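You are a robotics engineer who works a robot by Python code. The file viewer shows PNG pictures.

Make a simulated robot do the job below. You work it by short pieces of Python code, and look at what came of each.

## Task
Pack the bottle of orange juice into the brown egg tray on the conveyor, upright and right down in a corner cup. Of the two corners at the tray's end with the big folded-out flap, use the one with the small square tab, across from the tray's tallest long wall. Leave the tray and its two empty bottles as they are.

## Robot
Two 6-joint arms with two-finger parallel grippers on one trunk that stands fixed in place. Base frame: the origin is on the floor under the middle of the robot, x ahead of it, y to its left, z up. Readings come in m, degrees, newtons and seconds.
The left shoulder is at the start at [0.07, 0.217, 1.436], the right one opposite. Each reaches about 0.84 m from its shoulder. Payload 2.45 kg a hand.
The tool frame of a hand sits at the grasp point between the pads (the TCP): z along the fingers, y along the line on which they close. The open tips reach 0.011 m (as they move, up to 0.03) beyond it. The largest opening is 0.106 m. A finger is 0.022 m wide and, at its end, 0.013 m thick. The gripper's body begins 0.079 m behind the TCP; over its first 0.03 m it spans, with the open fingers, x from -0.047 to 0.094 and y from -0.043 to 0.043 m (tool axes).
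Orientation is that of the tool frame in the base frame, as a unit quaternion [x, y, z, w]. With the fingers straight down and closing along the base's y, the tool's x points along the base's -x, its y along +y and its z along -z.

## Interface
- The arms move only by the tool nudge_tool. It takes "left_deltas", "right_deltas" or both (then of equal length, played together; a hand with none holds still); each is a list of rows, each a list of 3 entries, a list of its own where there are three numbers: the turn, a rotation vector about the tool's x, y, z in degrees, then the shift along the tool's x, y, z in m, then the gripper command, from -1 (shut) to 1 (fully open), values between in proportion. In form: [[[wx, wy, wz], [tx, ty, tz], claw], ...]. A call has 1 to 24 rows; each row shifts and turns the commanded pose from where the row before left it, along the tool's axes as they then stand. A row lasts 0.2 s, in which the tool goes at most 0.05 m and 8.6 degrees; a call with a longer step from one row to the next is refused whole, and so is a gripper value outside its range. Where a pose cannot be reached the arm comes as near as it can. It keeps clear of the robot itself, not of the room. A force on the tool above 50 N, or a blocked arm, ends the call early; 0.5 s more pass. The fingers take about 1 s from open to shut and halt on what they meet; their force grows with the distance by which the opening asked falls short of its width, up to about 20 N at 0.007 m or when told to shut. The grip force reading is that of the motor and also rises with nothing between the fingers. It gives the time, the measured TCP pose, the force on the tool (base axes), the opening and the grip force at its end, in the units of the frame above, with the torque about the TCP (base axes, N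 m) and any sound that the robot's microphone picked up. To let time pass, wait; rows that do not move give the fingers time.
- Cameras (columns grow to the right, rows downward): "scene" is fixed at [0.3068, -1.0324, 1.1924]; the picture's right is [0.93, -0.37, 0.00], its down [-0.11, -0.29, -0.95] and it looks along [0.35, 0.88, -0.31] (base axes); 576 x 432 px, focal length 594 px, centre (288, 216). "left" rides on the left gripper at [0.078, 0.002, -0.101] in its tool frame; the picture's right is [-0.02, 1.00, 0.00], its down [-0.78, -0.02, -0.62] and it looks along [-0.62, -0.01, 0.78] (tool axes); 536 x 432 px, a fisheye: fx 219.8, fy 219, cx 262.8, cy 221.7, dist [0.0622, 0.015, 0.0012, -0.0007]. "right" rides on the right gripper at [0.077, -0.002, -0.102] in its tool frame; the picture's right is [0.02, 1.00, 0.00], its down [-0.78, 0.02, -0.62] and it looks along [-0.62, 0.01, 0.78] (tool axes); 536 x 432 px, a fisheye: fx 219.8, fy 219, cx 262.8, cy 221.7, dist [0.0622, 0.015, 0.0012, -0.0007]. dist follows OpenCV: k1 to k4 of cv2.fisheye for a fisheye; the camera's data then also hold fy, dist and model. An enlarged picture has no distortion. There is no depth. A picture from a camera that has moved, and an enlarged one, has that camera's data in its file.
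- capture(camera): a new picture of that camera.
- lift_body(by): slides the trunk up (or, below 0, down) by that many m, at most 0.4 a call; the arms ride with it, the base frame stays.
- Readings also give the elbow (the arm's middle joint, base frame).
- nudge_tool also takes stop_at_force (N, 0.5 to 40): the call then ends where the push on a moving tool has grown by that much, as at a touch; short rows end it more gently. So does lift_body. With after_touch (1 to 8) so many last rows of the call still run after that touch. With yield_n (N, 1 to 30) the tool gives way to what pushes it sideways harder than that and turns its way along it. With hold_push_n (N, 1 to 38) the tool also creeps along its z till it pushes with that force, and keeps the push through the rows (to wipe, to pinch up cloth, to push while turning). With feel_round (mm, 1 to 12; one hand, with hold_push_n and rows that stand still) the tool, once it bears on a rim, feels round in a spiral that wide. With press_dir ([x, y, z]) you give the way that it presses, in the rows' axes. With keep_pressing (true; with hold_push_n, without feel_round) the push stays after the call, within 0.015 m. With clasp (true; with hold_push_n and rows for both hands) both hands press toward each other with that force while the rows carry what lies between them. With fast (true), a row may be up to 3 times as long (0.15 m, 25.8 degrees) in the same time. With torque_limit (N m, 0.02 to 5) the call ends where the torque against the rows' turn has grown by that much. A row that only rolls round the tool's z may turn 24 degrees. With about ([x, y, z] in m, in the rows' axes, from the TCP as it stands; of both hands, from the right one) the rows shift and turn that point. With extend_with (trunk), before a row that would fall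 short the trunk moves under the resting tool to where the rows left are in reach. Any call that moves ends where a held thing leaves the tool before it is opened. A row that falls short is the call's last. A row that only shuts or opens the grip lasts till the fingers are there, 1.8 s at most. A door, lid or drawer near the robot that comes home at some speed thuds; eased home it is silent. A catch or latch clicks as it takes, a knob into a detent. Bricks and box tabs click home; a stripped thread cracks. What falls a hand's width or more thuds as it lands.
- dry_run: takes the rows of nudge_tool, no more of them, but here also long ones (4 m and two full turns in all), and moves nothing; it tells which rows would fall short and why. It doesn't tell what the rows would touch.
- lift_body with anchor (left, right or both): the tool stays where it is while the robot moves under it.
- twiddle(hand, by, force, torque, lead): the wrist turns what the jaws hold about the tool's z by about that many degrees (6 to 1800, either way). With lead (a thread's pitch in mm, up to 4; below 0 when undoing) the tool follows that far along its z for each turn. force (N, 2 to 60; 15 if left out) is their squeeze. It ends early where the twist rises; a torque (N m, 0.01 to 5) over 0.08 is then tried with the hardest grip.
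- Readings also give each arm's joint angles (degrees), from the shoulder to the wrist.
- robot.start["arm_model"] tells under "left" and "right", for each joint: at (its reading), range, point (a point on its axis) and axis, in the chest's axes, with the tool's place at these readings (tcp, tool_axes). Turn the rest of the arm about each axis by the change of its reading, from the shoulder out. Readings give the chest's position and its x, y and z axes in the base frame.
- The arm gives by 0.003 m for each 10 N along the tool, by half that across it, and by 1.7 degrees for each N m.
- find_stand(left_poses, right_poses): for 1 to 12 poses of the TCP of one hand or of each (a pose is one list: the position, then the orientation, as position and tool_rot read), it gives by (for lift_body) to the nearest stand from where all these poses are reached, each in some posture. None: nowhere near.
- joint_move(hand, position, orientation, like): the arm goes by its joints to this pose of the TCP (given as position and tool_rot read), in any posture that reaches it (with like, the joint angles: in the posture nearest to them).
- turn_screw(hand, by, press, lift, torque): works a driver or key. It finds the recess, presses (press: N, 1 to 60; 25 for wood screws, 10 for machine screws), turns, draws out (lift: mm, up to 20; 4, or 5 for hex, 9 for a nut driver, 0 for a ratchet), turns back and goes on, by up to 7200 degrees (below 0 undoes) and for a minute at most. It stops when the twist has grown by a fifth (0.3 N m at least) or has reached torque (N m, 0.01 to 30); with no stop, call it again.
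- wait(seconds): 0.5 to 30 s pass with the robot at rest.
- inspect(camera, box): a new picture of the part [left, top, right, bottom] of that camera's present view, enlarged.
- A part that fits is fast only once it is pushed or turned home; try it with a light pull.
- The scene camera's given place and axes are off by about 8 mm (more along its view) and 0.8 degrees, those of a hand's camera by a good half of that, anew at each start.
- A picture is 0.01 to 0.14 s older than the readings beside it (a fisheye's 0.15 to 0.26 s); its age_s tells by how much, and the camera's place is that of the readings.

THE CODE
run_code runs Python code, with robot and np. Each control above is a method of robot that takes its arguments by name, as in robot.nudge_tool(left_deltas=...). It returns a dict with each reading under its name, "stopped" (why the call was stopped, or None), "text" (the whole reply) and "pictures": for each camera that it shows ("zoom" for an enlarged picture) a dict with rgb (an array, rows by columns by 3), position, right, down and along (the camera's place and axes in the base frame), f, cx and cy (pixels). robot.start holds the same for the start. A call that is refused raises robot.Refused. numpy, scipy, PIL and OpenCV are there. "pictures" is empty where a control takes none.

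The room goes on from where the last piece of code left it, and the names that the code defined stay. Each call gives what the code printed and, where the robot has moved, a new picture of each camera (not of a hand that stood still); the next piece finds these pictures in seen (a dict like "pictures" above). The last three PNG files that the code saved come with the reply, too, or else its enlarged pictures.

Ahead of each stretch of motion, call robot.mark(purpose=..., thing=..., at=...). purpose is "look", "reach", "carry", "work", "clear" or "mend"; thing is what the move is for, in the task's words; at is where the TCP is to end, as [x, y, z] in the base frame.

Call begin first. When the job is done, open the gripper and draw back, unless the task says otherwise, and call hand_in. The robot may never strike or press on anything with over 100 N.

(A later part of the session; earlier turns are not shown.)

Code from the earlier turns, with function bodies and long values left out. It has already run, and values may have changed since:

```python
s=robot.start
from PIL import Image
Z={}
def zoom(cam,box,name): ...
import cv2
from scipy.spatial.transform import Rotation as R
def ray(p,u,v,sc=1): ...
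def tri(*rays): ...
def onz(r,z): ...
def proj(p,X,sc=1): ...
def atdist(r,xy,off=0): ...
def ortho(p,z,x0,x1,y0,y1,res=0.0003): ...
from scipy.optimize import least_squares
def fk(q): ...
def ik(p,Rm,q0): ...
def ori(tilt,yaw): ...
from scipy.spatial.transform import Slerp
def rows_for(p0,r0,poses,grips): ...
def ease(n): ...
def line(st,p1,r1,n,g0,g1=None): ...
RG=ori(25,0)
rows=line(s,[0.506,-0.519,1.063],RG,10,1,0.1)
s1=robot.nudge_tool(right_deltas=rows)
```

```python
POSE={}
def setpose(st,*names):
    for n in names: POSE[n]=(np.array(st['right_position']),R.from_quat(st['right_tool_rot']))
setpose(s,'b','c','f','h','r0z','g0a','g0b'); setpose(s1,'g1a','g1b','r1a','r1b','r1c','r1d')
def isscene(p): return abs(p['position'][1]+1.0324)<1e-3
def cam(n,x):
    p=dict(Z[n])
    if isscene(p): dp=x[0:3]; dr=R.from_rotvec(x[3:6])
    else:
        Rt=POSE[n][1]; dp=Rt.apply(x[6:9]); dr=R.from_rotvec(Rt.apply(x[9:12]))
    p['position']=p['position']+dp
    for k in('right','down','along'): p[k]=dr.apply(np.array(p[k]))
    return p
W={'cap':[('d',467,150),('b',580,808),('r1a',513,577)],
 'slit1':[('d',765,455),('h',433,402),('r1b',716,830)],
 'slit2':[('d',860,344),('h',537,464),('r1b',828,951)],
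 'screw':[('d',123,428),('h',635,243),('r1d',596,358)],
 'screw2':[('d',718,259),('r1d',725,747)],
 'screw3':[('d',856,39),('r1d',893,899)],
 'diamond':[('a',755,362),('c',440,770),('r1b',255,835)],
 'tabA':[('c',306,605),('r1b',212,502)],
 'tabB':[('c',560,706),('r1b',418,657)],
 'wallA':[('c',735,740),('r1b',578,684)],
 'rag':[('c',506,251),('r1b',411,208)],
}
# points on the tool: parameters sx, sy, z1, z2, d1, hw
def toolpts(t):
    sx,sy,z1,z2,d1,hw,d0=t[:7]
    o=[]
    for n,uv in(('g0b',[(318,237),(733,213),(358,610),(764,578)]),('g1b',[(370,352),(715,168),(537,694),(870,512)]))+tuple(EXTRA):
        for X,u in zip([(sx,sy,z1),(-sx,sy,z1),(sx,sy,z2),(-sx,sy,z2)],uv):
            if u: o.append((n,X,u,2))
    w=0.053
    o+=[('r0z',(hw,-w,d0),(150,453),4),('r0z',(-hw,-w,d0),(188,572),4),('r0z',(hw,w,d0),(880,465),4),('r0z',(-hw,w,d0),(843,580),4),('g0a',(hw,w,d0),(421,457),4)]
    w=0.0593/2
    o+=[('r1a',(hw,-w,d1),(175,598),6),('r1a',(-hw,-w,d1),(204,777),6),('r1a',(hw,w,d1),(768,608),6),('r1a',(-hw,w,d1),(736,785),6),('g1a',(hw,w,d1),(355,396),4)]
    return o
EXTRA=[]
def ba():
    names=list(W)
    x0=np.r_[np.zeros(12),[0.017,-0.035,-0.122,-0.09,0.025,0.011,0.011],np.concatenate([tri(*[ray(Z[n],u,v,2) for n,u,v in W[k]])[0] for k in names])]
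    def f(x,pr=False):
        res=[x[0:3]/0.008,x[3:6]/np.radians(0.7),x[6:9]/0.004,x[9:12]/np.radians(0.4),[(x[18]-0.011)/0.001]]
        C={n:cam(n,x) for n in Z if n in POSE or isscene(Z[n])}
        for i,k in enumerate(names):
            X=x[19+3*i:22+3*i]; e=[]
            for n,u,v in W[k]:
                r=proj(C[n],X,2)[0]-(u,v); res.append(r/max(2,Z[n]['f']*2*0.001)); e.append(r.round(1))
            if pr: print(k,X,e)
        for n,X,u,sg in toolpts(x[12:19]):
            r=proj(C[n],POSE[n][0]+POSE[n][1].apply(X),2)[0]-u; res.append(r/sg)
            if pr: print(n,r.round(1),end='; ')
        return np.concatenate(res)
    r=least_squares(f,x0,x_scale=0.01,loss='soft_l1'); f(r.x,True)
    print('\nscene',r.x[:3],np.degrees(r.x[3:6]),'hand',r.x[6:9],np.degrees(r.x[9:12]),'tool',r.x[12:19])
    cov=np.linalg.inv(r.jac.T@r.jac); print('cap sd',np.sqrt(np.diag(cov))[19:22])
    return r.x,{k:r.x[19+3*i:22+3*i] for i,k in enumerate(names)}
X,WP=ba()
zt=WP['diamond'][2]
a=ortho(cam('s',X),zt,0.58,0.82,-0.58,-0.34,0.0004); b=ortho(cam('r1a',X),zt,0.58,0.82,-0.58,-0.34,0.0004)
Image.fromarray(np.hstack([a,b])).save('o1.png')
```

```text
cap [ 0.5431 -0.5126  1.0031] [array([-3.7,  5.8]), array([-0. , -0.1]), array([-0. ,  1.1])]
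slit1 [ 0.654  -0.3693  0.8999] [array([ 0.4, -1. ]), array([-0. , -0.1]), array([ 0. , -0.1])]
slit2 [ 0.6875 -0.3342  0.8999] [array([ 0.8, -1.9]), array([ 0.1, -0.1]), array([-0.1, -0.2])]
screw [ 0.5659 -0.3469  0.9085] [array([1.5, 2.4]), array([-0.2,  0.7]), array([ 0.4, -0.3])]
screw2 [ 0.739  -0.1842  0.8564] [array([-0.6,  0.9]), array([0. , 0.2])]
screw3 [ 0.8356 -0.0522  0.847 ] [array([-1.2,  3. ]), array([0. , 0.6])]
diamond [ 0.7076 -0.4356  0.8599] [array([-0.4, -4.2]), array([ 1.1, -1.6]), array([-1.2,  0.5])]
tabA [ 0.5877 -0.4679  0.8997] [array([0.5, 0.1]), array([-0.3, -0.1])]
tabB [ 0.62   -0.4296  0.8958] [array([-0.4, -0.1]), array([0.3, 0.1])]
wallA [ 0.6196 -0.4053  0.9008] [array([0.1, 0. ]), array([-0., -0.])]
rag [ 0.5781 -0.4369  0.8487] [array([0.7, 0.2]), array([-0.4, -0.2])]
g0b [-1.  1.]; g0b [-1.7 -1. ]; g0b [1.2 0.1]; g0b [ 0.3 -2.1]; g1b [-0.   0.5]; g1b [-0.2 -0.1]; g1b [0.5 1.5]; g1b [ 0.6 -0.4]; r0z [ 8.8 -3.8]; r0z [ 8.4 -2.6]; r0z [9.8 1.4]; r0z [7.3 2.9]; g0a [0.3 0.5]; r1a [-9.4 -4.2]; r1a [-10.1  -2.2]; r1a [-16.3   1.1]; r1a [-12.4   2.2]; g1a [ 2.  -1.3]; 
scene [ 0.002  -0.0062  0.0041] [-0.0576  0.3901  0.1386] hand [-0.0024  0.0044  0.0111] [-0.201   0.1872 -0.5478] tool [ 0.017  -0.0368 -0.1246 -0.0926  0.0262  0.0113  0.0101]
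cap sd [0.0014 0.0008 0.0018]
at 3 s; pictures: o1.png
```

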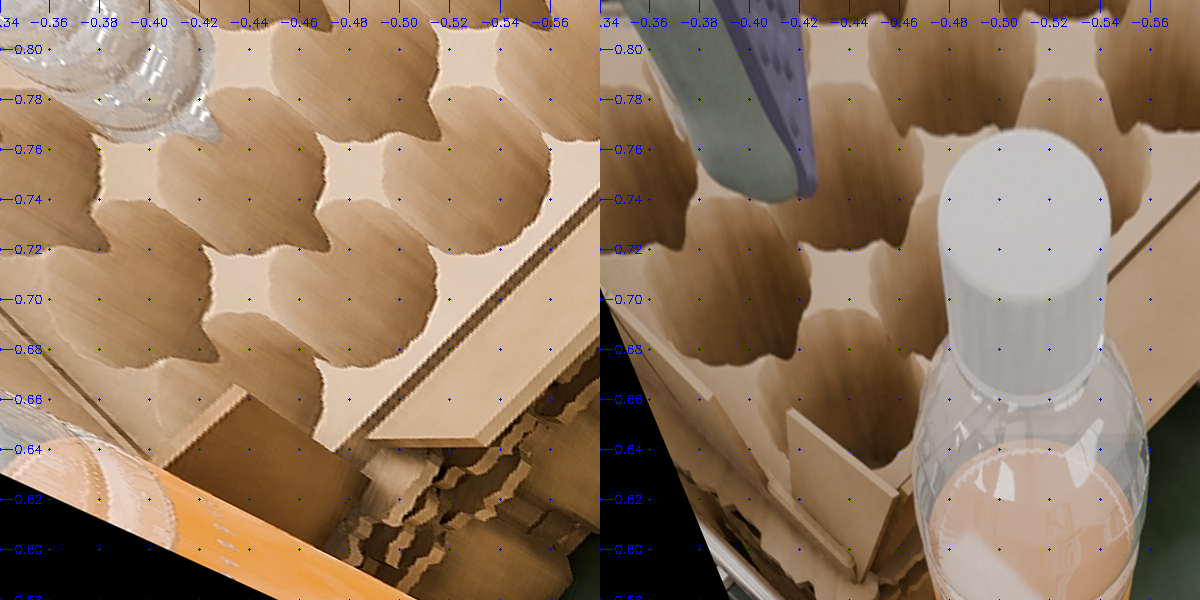

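```python
for n in('r0z','r1a'):
    p,r=POSE[n]; print(n,p,r.as_quat(),r.inv().apply(Z[n]['position']-p),r.inv().apply(Z[n]['along']),r.inv().apply(Z[n]['right']))
for st in (s,s1):
    a,b,_=fk(st['right_joint angles']); print(a,R.from_matrix(b).as_quat(),st['right_position'],st['right_tool_rot'])
c=robot.capture(camera='right'); print(c.keys()); print(c['text'])
```

```text
r0z [ 0.3473 -0.4953  0.9942] [0. 1. 0. 0.] [ 0.0773 -0.0031 -0.1019] [-0.622   0.0113  0.7829] [0.0197 0.9998 0.0012]
r1a [ 0.5027 -0.5188  1.065 ] [-0.002   0.9762  0.002   0.217 ] [ 0.0774 -0.0003 -0.1021] [-0.6227  0.0103  0.7824] [0.02   0.9998 0.0027]
[ 0.345  -0.4965  0.9949] [ 0.0006  1.     -0.0015  0.0013] [0.3473, -0.4953, 0.9942] [0.0, 1.0, 0.0, 0.0]
[ 0.5002 -0.5186  1.0663] [-0.0012  0.9758  0.0003  0.2188] [0.5027, -0.5188, 1.065] [-0.002, 0.976, 0.002, 0.217]
dict_keys(['stopped', 'text', 'taken', 'pictures'])
taken
at 3 s; pictures: none, as the robot has not moved
```

```python
ST=[s,s1]; PI={}
for n in('b','c','f','h','r0z','g0a','g0b'): PI[n]=0
for n in('g1a','g1b','r1a','r1b','r1c','r1d'): PI[n]=1
HC=['r0z','r1a']
mp=np.array([0.0773,-0.0017,-0.102])
def camR(p): return R.from_matrix(np.stack([p['right'],p['down'],p['along']],1))
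mR=R.concatenate([POSE[n][1].inv()*camR(Z[n]) for n in HC]).mean()
def pose0(i):
    r=camR(Z[HC[i]])*mR.inv(); p=Z[HC[i]]['position']-r.apply(mp)
    return (p+np.array(ST[i]['right_position']))/2, R.concatenate([r,R.from_quat(ST[i]['right_tool_rot'])]).mean()
def pose(i,x):
    p,r=PS[i]; e=x[19+6*i:25+6*i]; return p+e[:3],R.from_rotvec(e[3:])*r
def cam(n,x):
    p=dict(Z[n])
    if isscene(p):
        p['position']=p['position']+x[:3]; m=(R.from_rotvec(x[3:6])*camR(p)).as_matrix()
    else:
        tp,tr=pose(PI[n],x); p['position']=tp+tr.apply(mp+x[6:9]); m=(tr*R.from_rotvec(x[9:12])*mR).as_matrix()
    p['right'],p['down'],p['along']=m.T
    return p
def ba():
    global PS
    PS=[pose0(i) for i in range(len(ST))]
    names=list(W); o=19+6*len(ST)
    x0=np.r_[np.zeros(12),[0.017,-0.035,-0.122,-0.09,0.025,0.011,0.011],np.zeros(6*len(ST)),np.concatenate([tri(*[ray(Z[n],u,v,2) for n,u,v in W[k]])[0] for k in names])]
    used=set(n for k in W for n,_,_ in W[k])|set(a[0] for a in toolpts(x0[12:19]))
    def f(x,pr=False):
        res=[x[0:3]/0.007,x[3:6]/np.radians(0.6),x[6:9]/0.004,x[9:12]/np.radians(0.4),[(x[18]-0.011)/0.001],x[19:o]/np.tile([.0008]*3+[np.radians(.15)]*3,len(ST))]
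        C={n:cam(n,x) for n in used}; T=[pose(i,x) for i in range(len(ST))]
        for i,k in enumerate(names):
            X=x[o+3*i:o+3+3*i]; e=[]
            for n,u,v in W[k]:
                r=proj(C[n],X,2)[0]-(u,v); res.append(r/max(2,Z[n]['f']*2*0.0007)); e.append(r.round(1).tolist())
            if pr: print(k,X,e)
        for n,X,u,sg in toolpts(x[12:19]):
            tp,tr=T[PI[n]]
            r=proj(C[n],tp+tr.apply(X),2)[0]-u; res.append(r/sg)
            if pr: print(n,r.round(1),end='; ')
        return np.concatenate(res)
    r=least_squares(f,x0,x_scale=0.01); f(r.x,True)
    print('\nscene',r.x[:3],np.degrees(r.x[3:6]),'hand',r.x[6:9],np.degrees(r.x[9:12]),'tool',r.x[12:19],'pose',r.x[19:o])
    cov=np.linalg.inv(r.jac.T@r.jac); print('cap sd',np.sqrt(np.diag(cov))[o:o+3])
    return r.x,{k:r.x[o+3*i:o+3+3*i] for i,k in enumerate(names)}
X,WP=ba()
print(pose(1,X)[0])
cap=WP['cap']
for n,w in(('d',290),('b',208),('r1a',217)):
    c=cam(n,X); print(n,w/2/c['f']*((cap-c['position'])@c['along']))
print('base front',atdist(ray(cam('e',X),545,772,2),cap,0.021), atdist(ray(cam('f',X),575,190,2),cap,0.021), atdist(ray(cam('r1c',X),340,31,2),cap,0.021))
print('cap bottom',atdist(ray(cam('d',X),467,342,2),cap,0.0155))
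```

```text
cap [ 0.5423 -0.5131  1.0035] [[-2.5, 4.2], [-0.6, 0.0], [0.6, 1.5]]
slit1 [ 0.6532 -0.3705  0.9014] [[0.6, -0.6], [-0.1, 0.1], [0.1, -0.3]]
slit2 [ 0.6865 -0.3358  0.9016] [[1.0, -1.5], [0.2, 0.1], [-0.1, -0.7]]
screw [ 0.5658 -0.3477  0.9098] [[1.3, 0.7], [-0.6, 0.6], [0.7, -0.4]]
screw2 [ 0.7383 -0.1866  0.8591] [[-0.0, 0.0], [0.0, 0.0]]
screw3 [ 0.8343 -0.0564  0.8509] [[-0.6, 1.4], [0.0, 0.6]]
diamond [ 0.7062 -0.4367  0.8615] [[-0.7, -0.9], [1.1, -0.6], [-1.6, 0.5]]
tabA [ 0.5871 -0.4683  0.9006] [[0.1, 0.0], [-0.1, -0.0]]
tabB [ 0.6194 -0.4303  0.8969] [[-0.4, -0.1], [0.4, 0.2]]
wallA [ 0.6191 -0.4061  0.9019] [[-0.1, -0.0], [0.1, 0.0]]
rag [ 0.5777 -0.4372  0.8497] [[0.4, 0.1], [-0.4, -0.1]]
g0b [-0.3  0.2]; g0b [ 0.2 -0.1]; g0b [0.2 0.4]; g0b [ 0.5 -0.4]; g1b [ 0.5 -0.6]; g1b [-0.1  0.3]; g1b [-0.2  0.4]; g1b [-0.4 -0.2]; r0z [ 0.  -1.9]; r0z [ 1.  -1.9]; r0z [-0.2 -0.8]; r0z [-0.6  0.2]; g0a [-3.5 -0.7]; r1a [ 3.1 -1.3]; r1a [ 2.1 -0.7]; r1a [-4.5 -0.1]; r1a [-0.4  0.1]; g1a [ 3.2 -3.3]; 
scene [ 0.0008 -0.0028  0.001 ] [0.0597 0.1603 0.0175] hand [-0.0022  0.0045  0.0111] [-0.3672  0.1624 -0.2383] tool [ 0.017  -0.0334 -0.1229 -0.0908  0.0264  0.0112  0.0102] pose [ 0.0002 -0.      0.0001  0.0011  0.0003  0.0001 -0.0002  0.0001 -0.0001
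 -0.0011 -0.0005 -0.0002]
cap sd [0.0013 0.0008 0.0013]
[ 0.5024 -0.5181  1.065 ]
d 0.030670732966379847
b 0.030481537000367112
r1a 0.030273653900646295
base front [ 0.5341 -0.5324  0.7993] [ 0.5213 -0.5128  0.799 ] [ 0.5214 -0.5141  0.7959]
cap bottom [ 0.5364 -0.5274  0.9881]
at 3 s; pictures: none, as the robot has not moved
```

```python
def est(i):
    p,r=pose(i,X); return {'right_position':p,'right_tool_rot':r.as_quat()}
G=np.array([0.5316,-0.5131,1.0142])
robot.mark(purpose='reach',thing='bottle of orange juice',at=G.tolist())
s2=robot.nudge_tool(right_deltas=line(est(1),G,RG,7,0.1,-0.1)); print(s2['text'])
zoom('scene',[255,170,375,260],'g2a')
zoom('scene',[195,65,315,155],'g2b')
zoom('right',[195,130,325,260],'r2a')
```

```text
t: 5.6
left_position: [0.5318, 0.2159, 0.9937]
left_tool_rot: [0.0, 1.0, 0.001, -0.001]
left_force: [0.1, 0.5, 0.0]
left_ft_torque: [0.02, 0.0, 0.02]
left_grip_width: 0.1059
left_finger_force: 0.1
left_joint angles: [21.8, 0.0, 0.0, 80.8, -0.1, -102.6, -0.1]
left_elbow: [0.2063, 0.2171, 1.1682]
right_position: [0.5317, -0.5137, 1.0153]
right_tool_rot: [0.002, 0.976, 0.0, 0.217]
right_force: [-0.7, 0.3, 0.1]
right_ft_torque: [0.02, 0.0, 0.02]
right_grip_width: 0.047
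right_finger_force: 0.0
right_joint angles: [6.8, 48.3, 0.0, 77.5, 52.1, -63.6, -10.2]
right_elbow: [0.1233, -0.4386, 1.2395]
right joints allow a turn about the tool's z of: [180.0, -160.0]
trunk travel left (down, up): [-0.909, 0.031]
chest position: [0.0041, -0.003, 1.4349]
chest axes: [[1.0, 0.0, -0.0028], [0.0, 1.0, 0.0012], [0.0028, -0.0012, 1.0]]
g2a {'position': array([ 0.3068, -1.0324,  1.1924]), 'right': array([ 0.9291, -0.3698,  0.    ]), 'down': array([-0.1135, -0.2851, -0.9517]), 'along': array([ 0.352 ,  0.8843, -0.3069]), 'f': 2848.6, 'cx': 158.4, 'cy': 220.8, 'age_s': 0.044, 'rgb': (432, 576, 3)}
g2b {'position': array([ 0.3068, -1.0324,  1.1924]), 'right': array([ 0.9291, -0.3698,  0.    ]), 'down': array([-0.1135, -0.2851, -0.9517]), 'along': array([ 0.352 ,  0.8843, -0.3069]), 'f': 2848.6, 'cx': 446.4, 'cy': 724.8, 'age_s': 0.044, 'rgb': (432, 576, 3)}
r2a {'position': array([ 0.4184, -0.5159,  1.0758]), 'right': array([-0.0174,  0.9998, -0.009 ]), 'down': array([0.4461, 0.0158, 0.8948]), 'along': array([ 0.8948,  0.0115, -0.4463]), 'f': 841.5, 'cx': 280.0, 'cy': 381.5, 'age_s': 0.173, 'rgb': (536, 536, 3)}
at 6 s; pictures: scene, right, g2a.png, g2b.png, r2a.png
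```

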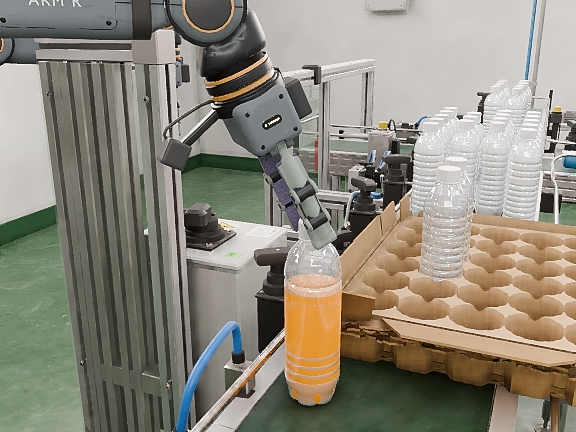

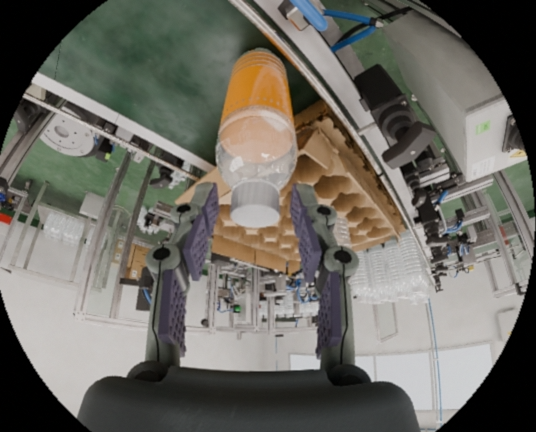

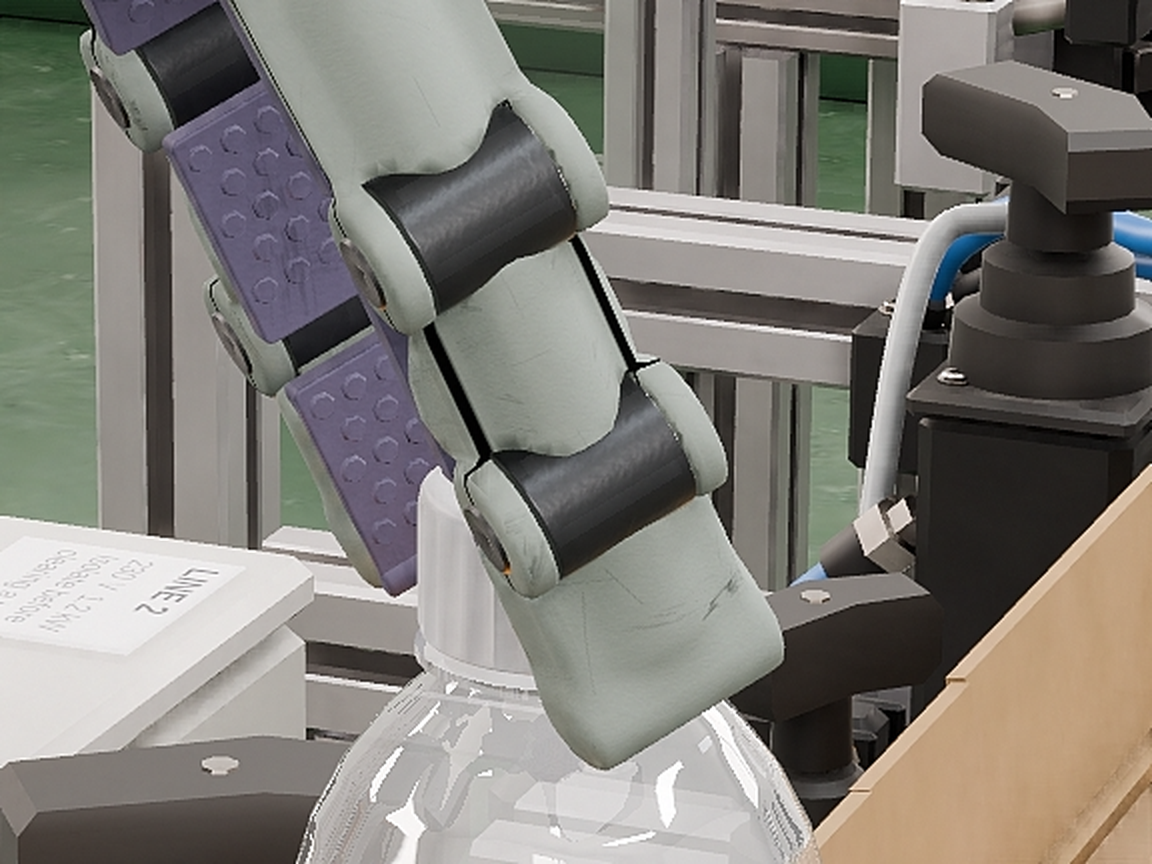

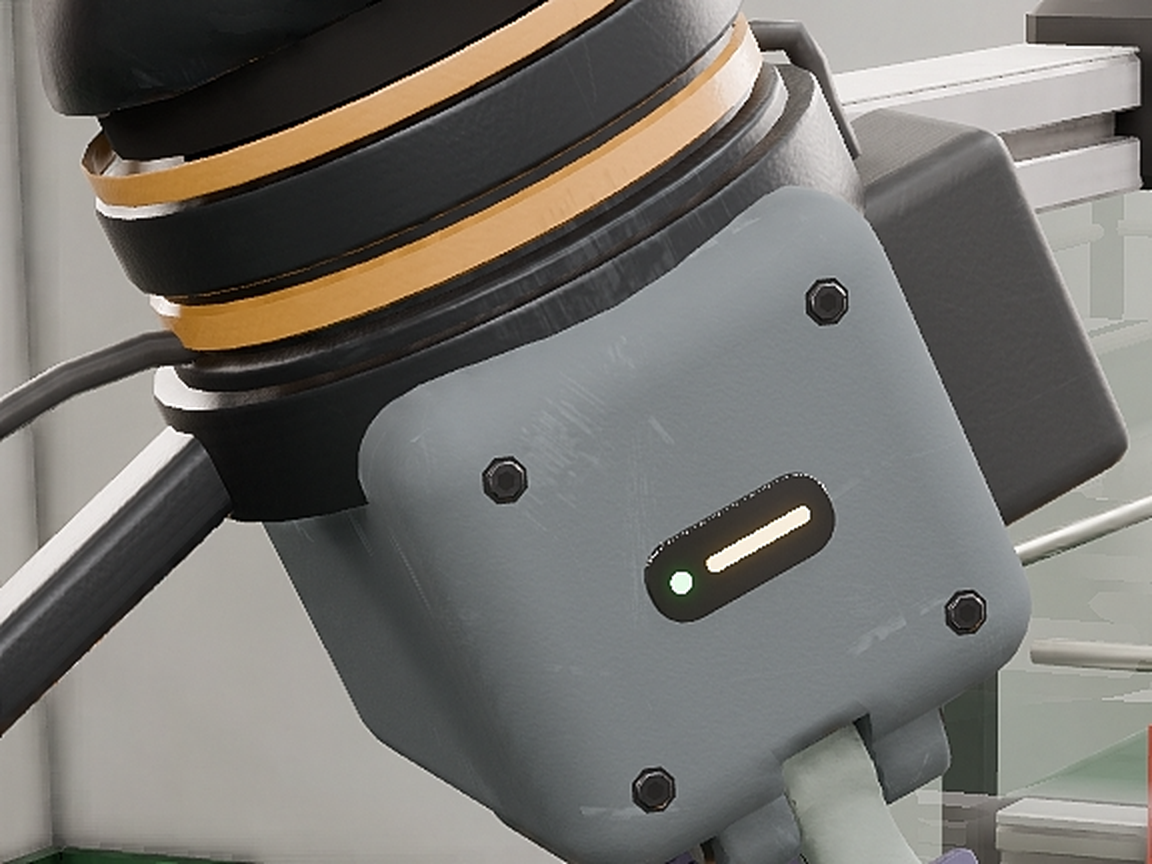

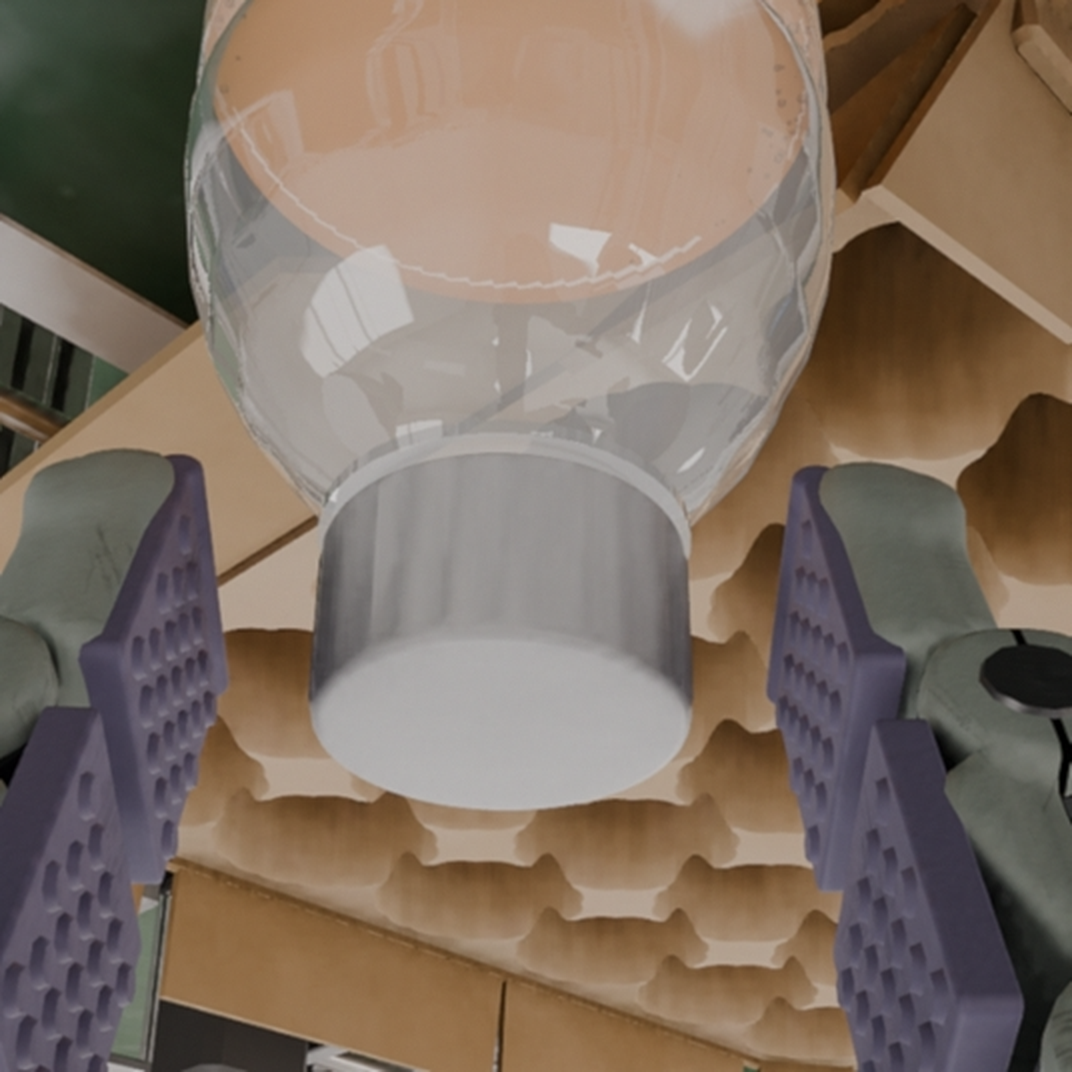

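```python
zoom('right',[185,35,345,195],'r2b')
def addpose(st,hc,*names):
    ST.append(st);HC.append(hc);setpose(st,hc,*names)
    for n in (hc,)+names: PI[n]=len(ST)-1
addpose(s2,'r2a','r2b','g2a','g2b')
EXTRA.append(('g2b',[(504,479),(827,301),(654,789),(965,611)]))
W['cap'].append(('r2a',501,728)); W['tabA'].append(('r2a',861,196))
X,WP=ba()
tp,tr=pose(2,X); print(tp)
o,d=ray(cam('g2a',X),390,596,2); y=(tp+tr.apply([0.011,0.0235,0.028]))[1]; c=o+d*(y-o[1])/d[1]; print('pad corner',c,tr.inv().apply(c-tp),'rel cap',c-WP['cap'])
```

```text
r2b {'position': array([ 0.4184, -0.5159,  1.0758]), 'right': array([-0.0174,  0.9998, -0.009 ]), 'down': array([0.4461, 0.0158, 0.8948]), 'along': array([ 0.8948,  0.0115, -0.4463]), 'f': 543.6, 'cx': 260.1, 'cy': 602.3, 'age_s': 0.173, 'rgb': (536, 536, 3)}
cap [ 0.5425 -0.5133  1.004 ] [[-2.5, 2.4], [-0.2, 0.6], [0.6, 3.3], [-0.3, -1.7]]
slit1 [ 0.6534 -0.3709  0.9022] [[0.8, -0.9], [-0.2, 0.1], [0.2, -0.4]]
slit2 [ 0.6867 -0.3362  0.9025] [[1.2, -1.7], [0.1, 0.1], [-0.0, -0.8]]
screw [ 0.566  -0.3481  0.9104] [[1.6, 1.2], [-0.9, 0.8], [1.0, -0.3]]
screw2 [ 0.7382 -0.1877  0.8604] [[-0.0, 0.0], [0.0, 0.0]]
screw3 [ 0.834  -0.0579  0.8525] [[-0.7, 1.5], [0.0, 0.7]]
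diamond [ 0.7064 -0.4371  0.8624] [[-0.0, -2.1], [1.2, -0.8], [-1.7, 0.2]]
tabA [ 0.5873 -0.4686  0.9011] [[-0.2, -0.1], [-0.6, -0.2], [0.7, 0.3]]
tabB [ 0.6196 -0.4306  0.8975] [[-0.4, -0.1], [0.4, 0.2]]
wallA [ 0.6193 -0.4064  0.9025] [[-0.1, -0.0], [0.1, 0.1]]
rag [ 0.5782 -0.4374  0.8502] [[0.4, 0.1], [-0.4, -0.2]]
g0b [-0.4  0. ]; g0b [ 0.3 -0.2]; g0b [0.1 0.4]; g0b [ 0.6 -0.3]; g1b [ 0.4 -0.7]; g1b [-0.2 -0.1]; g1b [0.1 0.3]; g1b [-0.2 -0.5]; g2b [1.1 0.4]; g2b [-0.1  0.1]; g2b [-1.2  0.2]; g2b [-0.5  0.8]; r0z [ 0.2 -1.1]; r0z [ 1.3 -1.4]; r0z [-0.3 -0.1]; r0z [-0.7  0.5]; g0a [-3.6  0.5]; r1a [ 3.2 -0.3]; r1a [ 2.3 -0.2]; r1a [-4.5  0.8]; r1a [-0.4  0.5]; g1a [ 2.8 -2.3]; 
scene [ 0.0006 -0.0032  0.0004] [ 0.1352  0.1152 -0.0076] hand [-0.002   0.0046  0.0111] [-0.3567  0.0721 -0.2191] tool [ 0.017  -0.0341 -0.1231 -0.0911  0.0263  0.0112  0.0101] pose [ 0.0003 -0.      0.0001  0.0009 -0.0003 -0.0005 -0.0001 -0.0001  0.
 -0.0013 -0.0017 -0.0004 -0.0002  0.0001 -0.0001  0.0002  0.0018  0.0008]
cap sd [0.0011 0.0006 0.0012]
[ 0.5314 -0.5138  1.0156]
pad corner [ 0.5325 -0.4902  0.9858] [0.0116 0.0235 0.0275] rel cap [-0.01    0.023  -0.0182]
at 6 s; pictures: r2b.png
```

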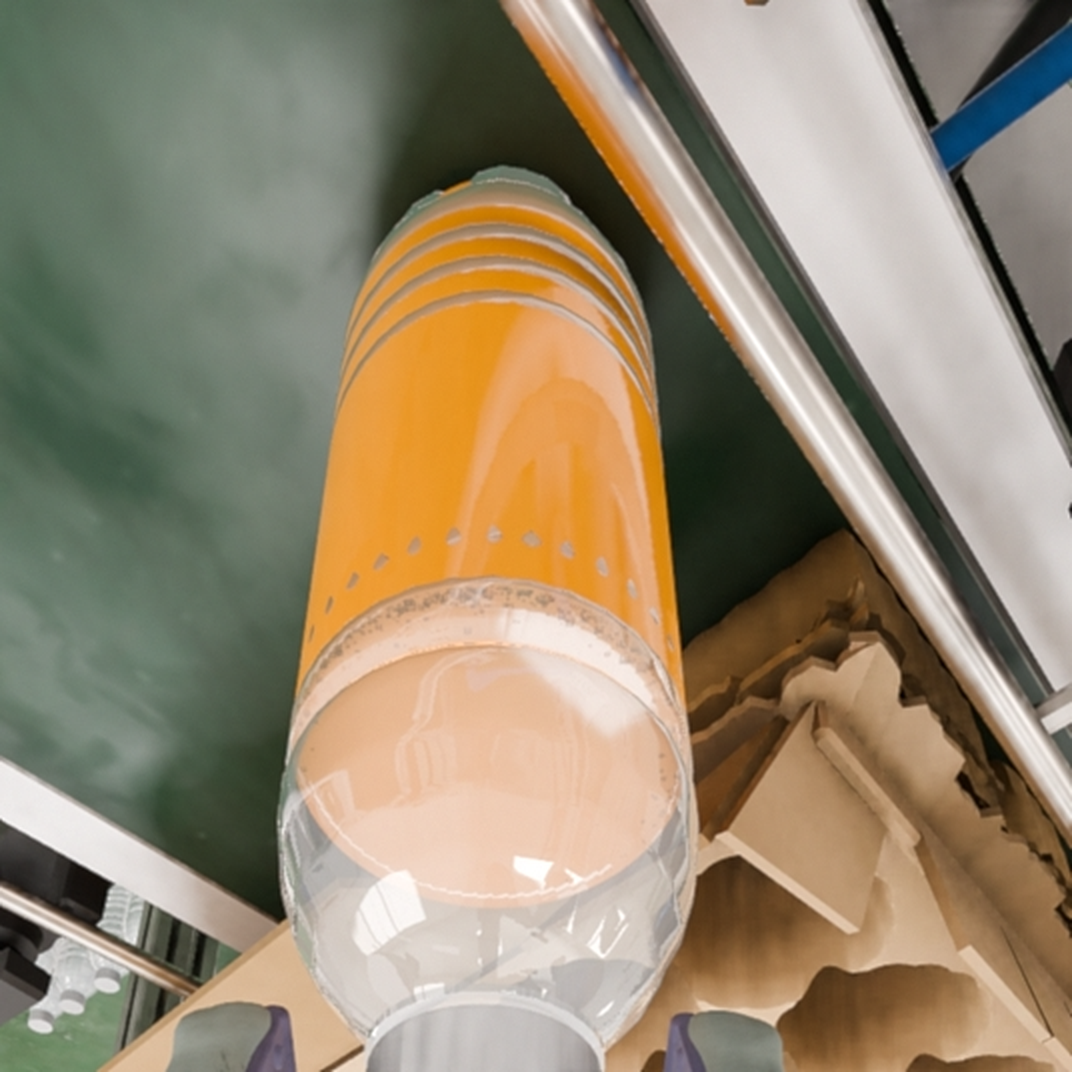

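```python
s3=robot.nudge_tool(right_deltas=[[[0,0,0],[0,0,0],-1]]); print(s3['text'])
zt=WP['diamond'][2]
def circ(im,c,r,x1,y1,res,col=(255,0,0)): cv2.circle(im,(int(round((y1-c[1])/res)),int(round((x1-c[0])/res))),int(round(r/res)),col,1)
cup=np.array([0.6615,-0.4371])
ims=[]
for n in('a','r1b'):
    im=ortho(cam(n,X),zt,0.60,0.78,-0.53,-0.35,0.0003)
    for dx,dy in((0,0),(0.045,0.045),(0.045,-0.045),(0.09,0)): circ(im,cup+(dx,dy),0.033,0.78,-0.35,0.0003)
    ims.append(im)
Image.fromarray(np.hstack(ims)).save('o1.png')
zoom('right',[195,130,325,260],'r3a')
zoom('scene',[400,145,520,235],'emp')
```

```text
t: 7.3
left_position: [0.5317, 0.2162, 0.9937]
left_tool_rot: [0.0, 1.0, 0.001, -0.001]
left_force: [-0.3, 0.4, 0.3]
left_mean force: [0.03, -0.2, -0.12]
left_ft_torque: [0.0, -0.01, -0.02]
left_grip_width: 0.1059
left_finger_force: 0.1
left_joint angles: [21.8, 0.0, 0.0, 80.8, -0.1, -102.6, -0.1]
left_elbow: [0.2071, 0.2139, 1.1716]
right_position: [0.5327, -0.5142, 1.0162]
right_tool_rot: [0.002, 0.977, 0.002, 0.215]
right_force: [-0.5, 1.4, 0.8]
right_mean force: [0.06, 0.31, 0.72]
right_ft_torque: [0.2, -0.09, 0.01]
right_grip_width: 0.0312
right_finger_force: 19.9
right_joint angles: [7.2, 48.1, 0.0, 77.1, 52.2, -63.9, -10.5]
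right_elbow: [0.1264, -0.4418, 1.2425]
right joints allow a turn about the tool's z of: [180.0, -160.0]
trunk travel left (down, up): [-0.909, 0.031]
chest position: [0.0045, -0.0016, 1.4365]
chest axes: [[1.0, 0.0, -0.0026], [0.0, 1.0, 0.0009], [0.0026, -0.0009, 1.0]]
r3a {'position': array([ 0.4204, -0.5152,  1.0753]), 'right': array([-0.0155,  0.9999, -0.0039]), 'down': array([0.4493, 0.0104, 0.8933]), 'along': array([ 0.8932,  0.0121, -0.4495]), 'f': 841.5, 'cx': 280.0, 'cy': 381.5, 'age_s': 0.177, 'rgb': (536, 536, 3)}
emp {'position': array([ 0.3068, -1.0324,  1.1924]), 'right': array([ 0.9291, -0.3698,  0.    ]), 'down': array([-0.1135, -0.2851, -0.9517]), 'along': array([ 0.352 ,  0.8843, -0.3069]), 'f': 2848.6, 'cx': -537.6, 'cy': 340.8, 'age_s': 0.048, 'rgb': (432, 576, 3)}
at 7 s; pictures: scene, right, o1.png, r3a.png, emp.png
```

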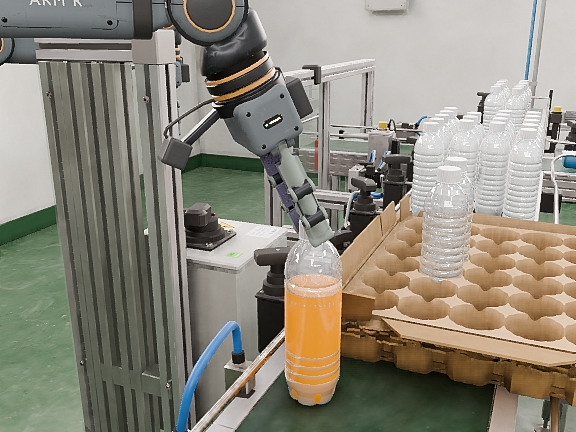

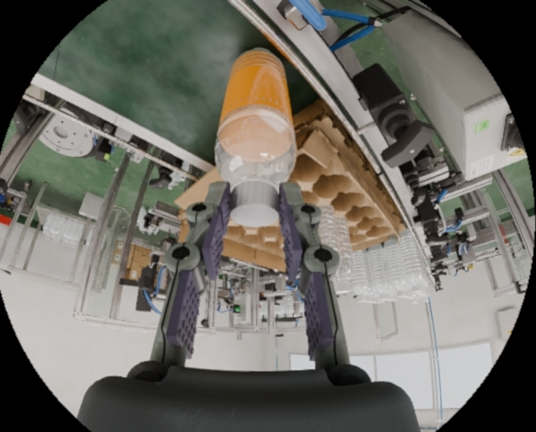

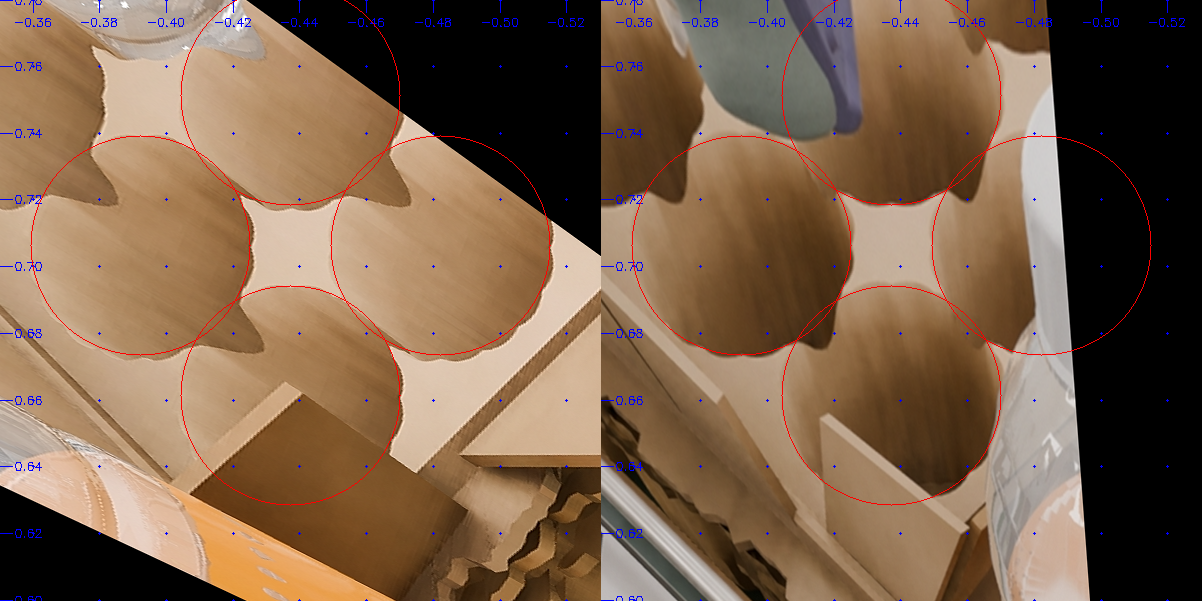

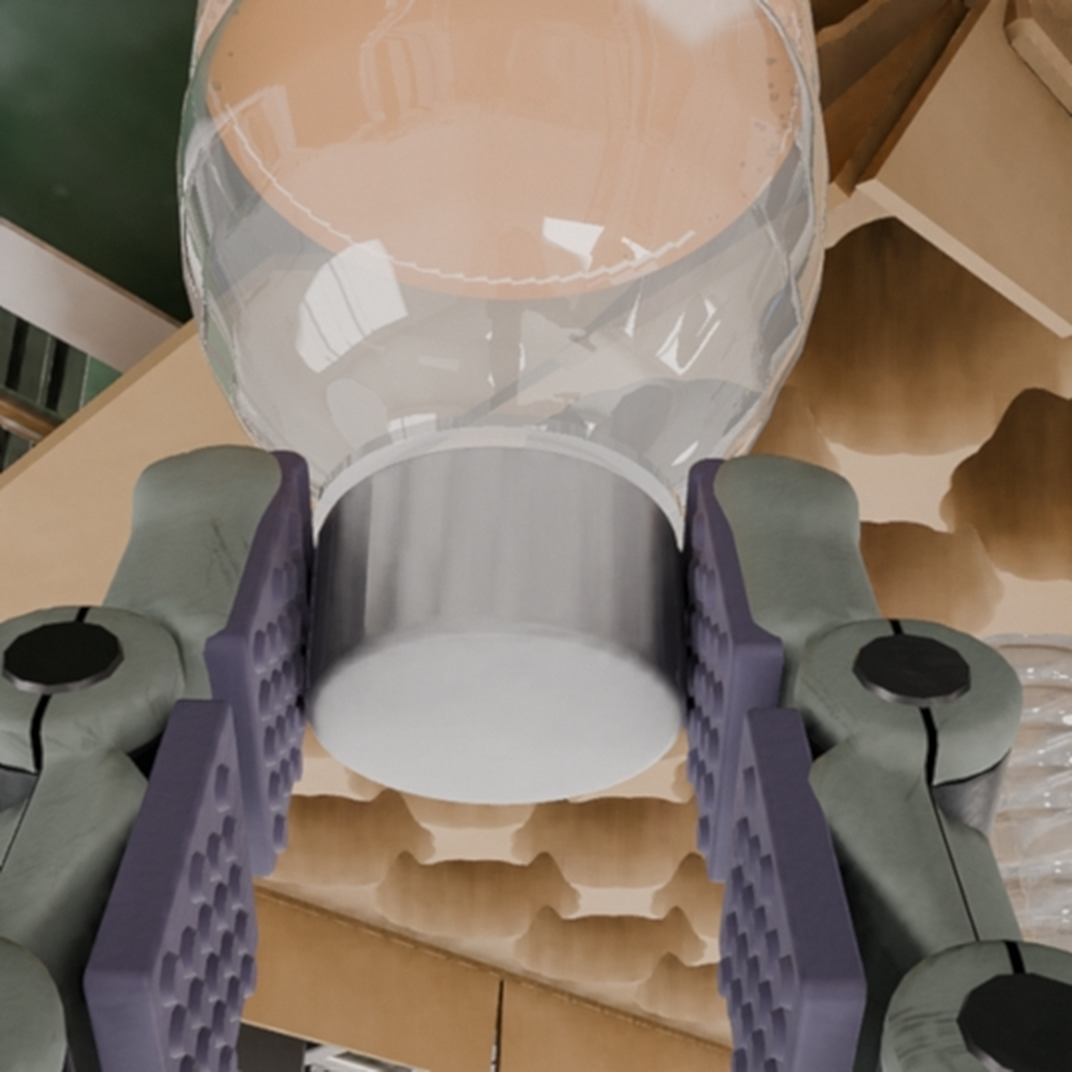

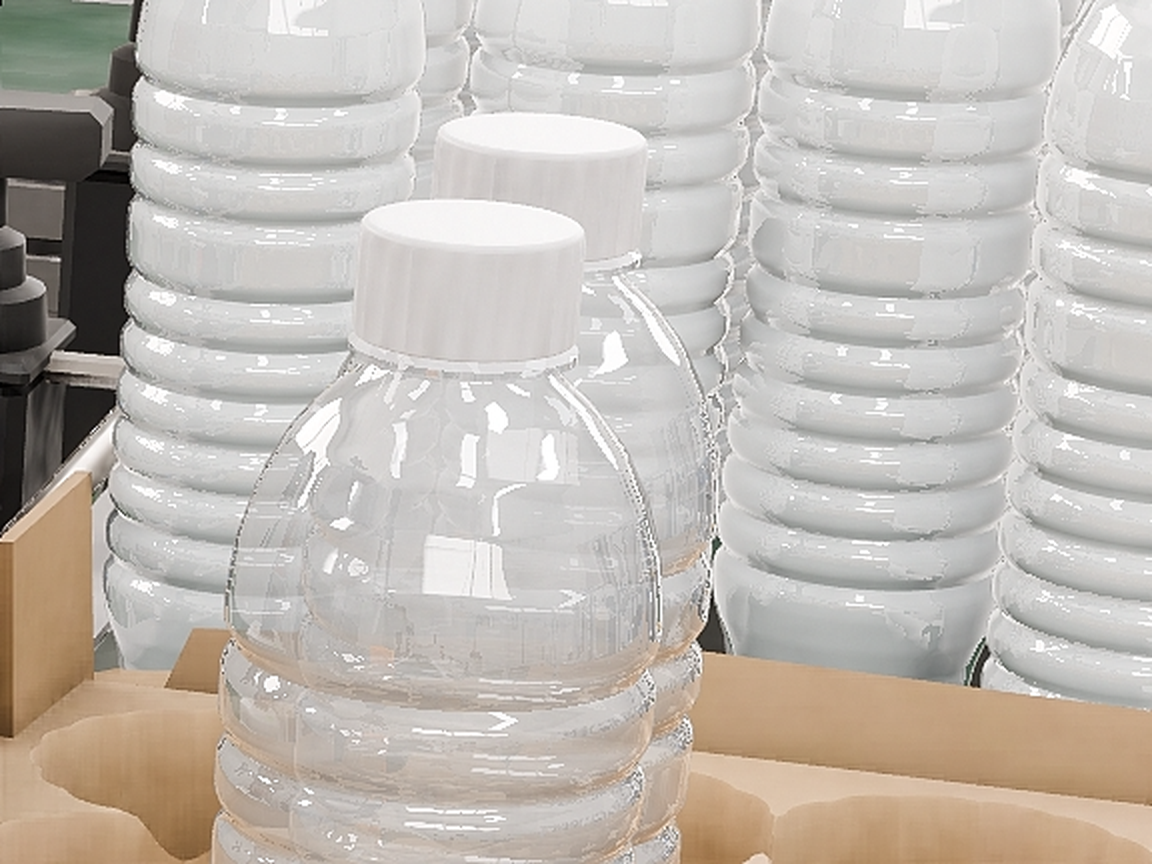

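```python
from scipy.interpolate import BSpline
def curve(st,ctrl,r1,n,g0,g1=None):
    p0=np.array(st['right_position']);r0=R.from_quat(st['right_tool_rot'])
    c=np.vstack([p0,ctrl]);k=2;m=len(c)
    sp=BSpline(np.r_[[0]*k,np.linspace(0,1,m-k+1),[1]*k],c,k)
    u=np.linspace(0,1,500);pts=sp(u);L=np.r_[0,np.cumsum(np.linalg.norm(np.diff(pts,axis=0),axis=1))]
    a=ease(n);P=sp(np.interp(a*L[-1],L,u)); sl=Slerp([0,1],R.concatenate([r0,r1]))
    g1=g0 if g1 is None else g1
    return rows_for(p0,r0,[(p,sl(x)) for p,x in zip(P,a)],g0+(g1-g0)*a),P
cup=np.array([0.661,-0.4375])
st={'right_position':np.array([0.532,-0.5139,1.0158]),'right_tool_rot':RG.as_quat()}
rows,P=curve(st,[[0.532,-0.5139,1.09],[0.532,-0.5139,1.155],[0.6505,-0.438,1.155],[0.6505,-0.438,1.125]],RG,24,-1)
print(np.c_[P[:,:2]+[0.0105,0.0006],P[:,2]-1.0158+0.798])
d=robot.dry_run(right_deltas=rows)['text'];print(d)
if 'every row is in reach' in d:
    robot.mark(purpose='carry',thing='bottle of orange juice',at=[0.6505,-0.438,1.125])
    s4=robot.nudge_tool(right_deltas=rows); print(s4['text'])
    zoom('scene',[300,180,460,330],'g4a')
    zoom('right',[185,10,345,170],'r4b')
```

```text
[[ 0.5425 -0.5133  0.7994]
 [ 0.5425 -0.5133  0.8034]
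 [ 0.5425 -0.5133  0.8099]
 [ 0.5425 -0.5133  0.8185]
 [ 0.5425 -0.5133  0.829 ]
 [ 0.5425 -0.5133  0.8412]
 [ 0.5425 -0.5133  0.8549]
 [ 0.5425 -0.5133  0.8697]
 [ 0.5425 -0.5133  0.8855]
 [ 0.5425 -0.5133  0.902 ]
 [ 0.5458 -0.5112  0.9182]
 [ 0.557  -0.504   0.9289]
 [ 0.5708 -0.4952  0.9341]
 [ 0.585  -0.4861  0.9364]
 [ 0.5989 -0.4772  0.9372]
 [ 0.6122 -0.4687  0.9369]
 [ 0.6246 -0.4607  0.9358]
 [ 0.636  -0.4534  0.9335]
 [ 0.6458 -0.4472  0.9299]
 [ 0.6535 -0.4422  0.9248]
 [ 0.6584 -0.4391  0.9185]
 [ 0.6605 -0.4377  0.9126]
 [ 0.661  -0.4374  0.9086]
 [ 0.661  -0.4374  0.9072]]
every row is in reach
t: 9.8
left_position: [0.5318, 0.216, 0.9937]
left_tool_rot: [0.0, 1.0, 0.001, -0.001]
left_force: [0.4, 0.2, -0.7]
left_ft_torque: [0.03, 0.0, -0.03]
left_grip_width: 0.1059
left_finger_force: 0.1
left_joint angles: [21.8, 0.0, 0.0, 80.8, -0.1, -102.6, -0.1]
left_elbow: [0.2104, 0.2167, 1.1714]
right_position: [0.5326, -0.514, 1.1159]
right_tool_rot: [0.001, 0.977, -0.002, 0.215]
right_force: [0.2, -0.4, -0.3]
right_ft_torque: [0.01, -0.02, 0.0]
right_grip_width: 0.0
right_finger_force: 16.7
right_joint angles: [7.0, 60.8, 0.0, 88.1, 61.0, -71.1, -1.4]
right_elbow: [0.1141, -0.4788, 1.2982]
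right joints allow a turn about the tool's z of: [170.0, -170.0]
trunk travel left (down, up): [-0.909, 0.031]
chest position: [0.0047, -0.0021, 1.4364]
chest axes: [[1.0, 0.0, -0.0027], [0.0, 1.0, 0.0012], [0.0027, -0.0012, 1.0]]
stopped in row 10 (right hand): the held thing left the tool; the commanded pose is now the measured one
g4a {'position': array([ 0.3068, -1.0324,  1.1924]), 'right': array([ 0.9291, -0.3698,  0.    ]), 'down': array([-0.1135, -0.2851, -0.9517]), 'along': array([ 0.352 ,  0.8843, -0.3069]), 'f': 1709.2, 'cx': 23.0, 'cy': 103.7, 'age_s': 0.037, 'rgb': (432, 576, 3)}
r4b {'position': array([ 0.4199, -0.5154,  1.1764]), 'right': array([-0.0143,  0.9998, -0.0111]), 'down': array([0.4495, 0.0163, 0.8931]), 'along': array([ 0.8931,  0.0078, -0.4497]), 'f': 481.8, 'cx': 260.5, 'cy': 651.3, 'age_s': 0.166, 'rgb': (536, 536, 3)}
at 10 s; pictures: scene, right, g4a.png, r4b.png
```

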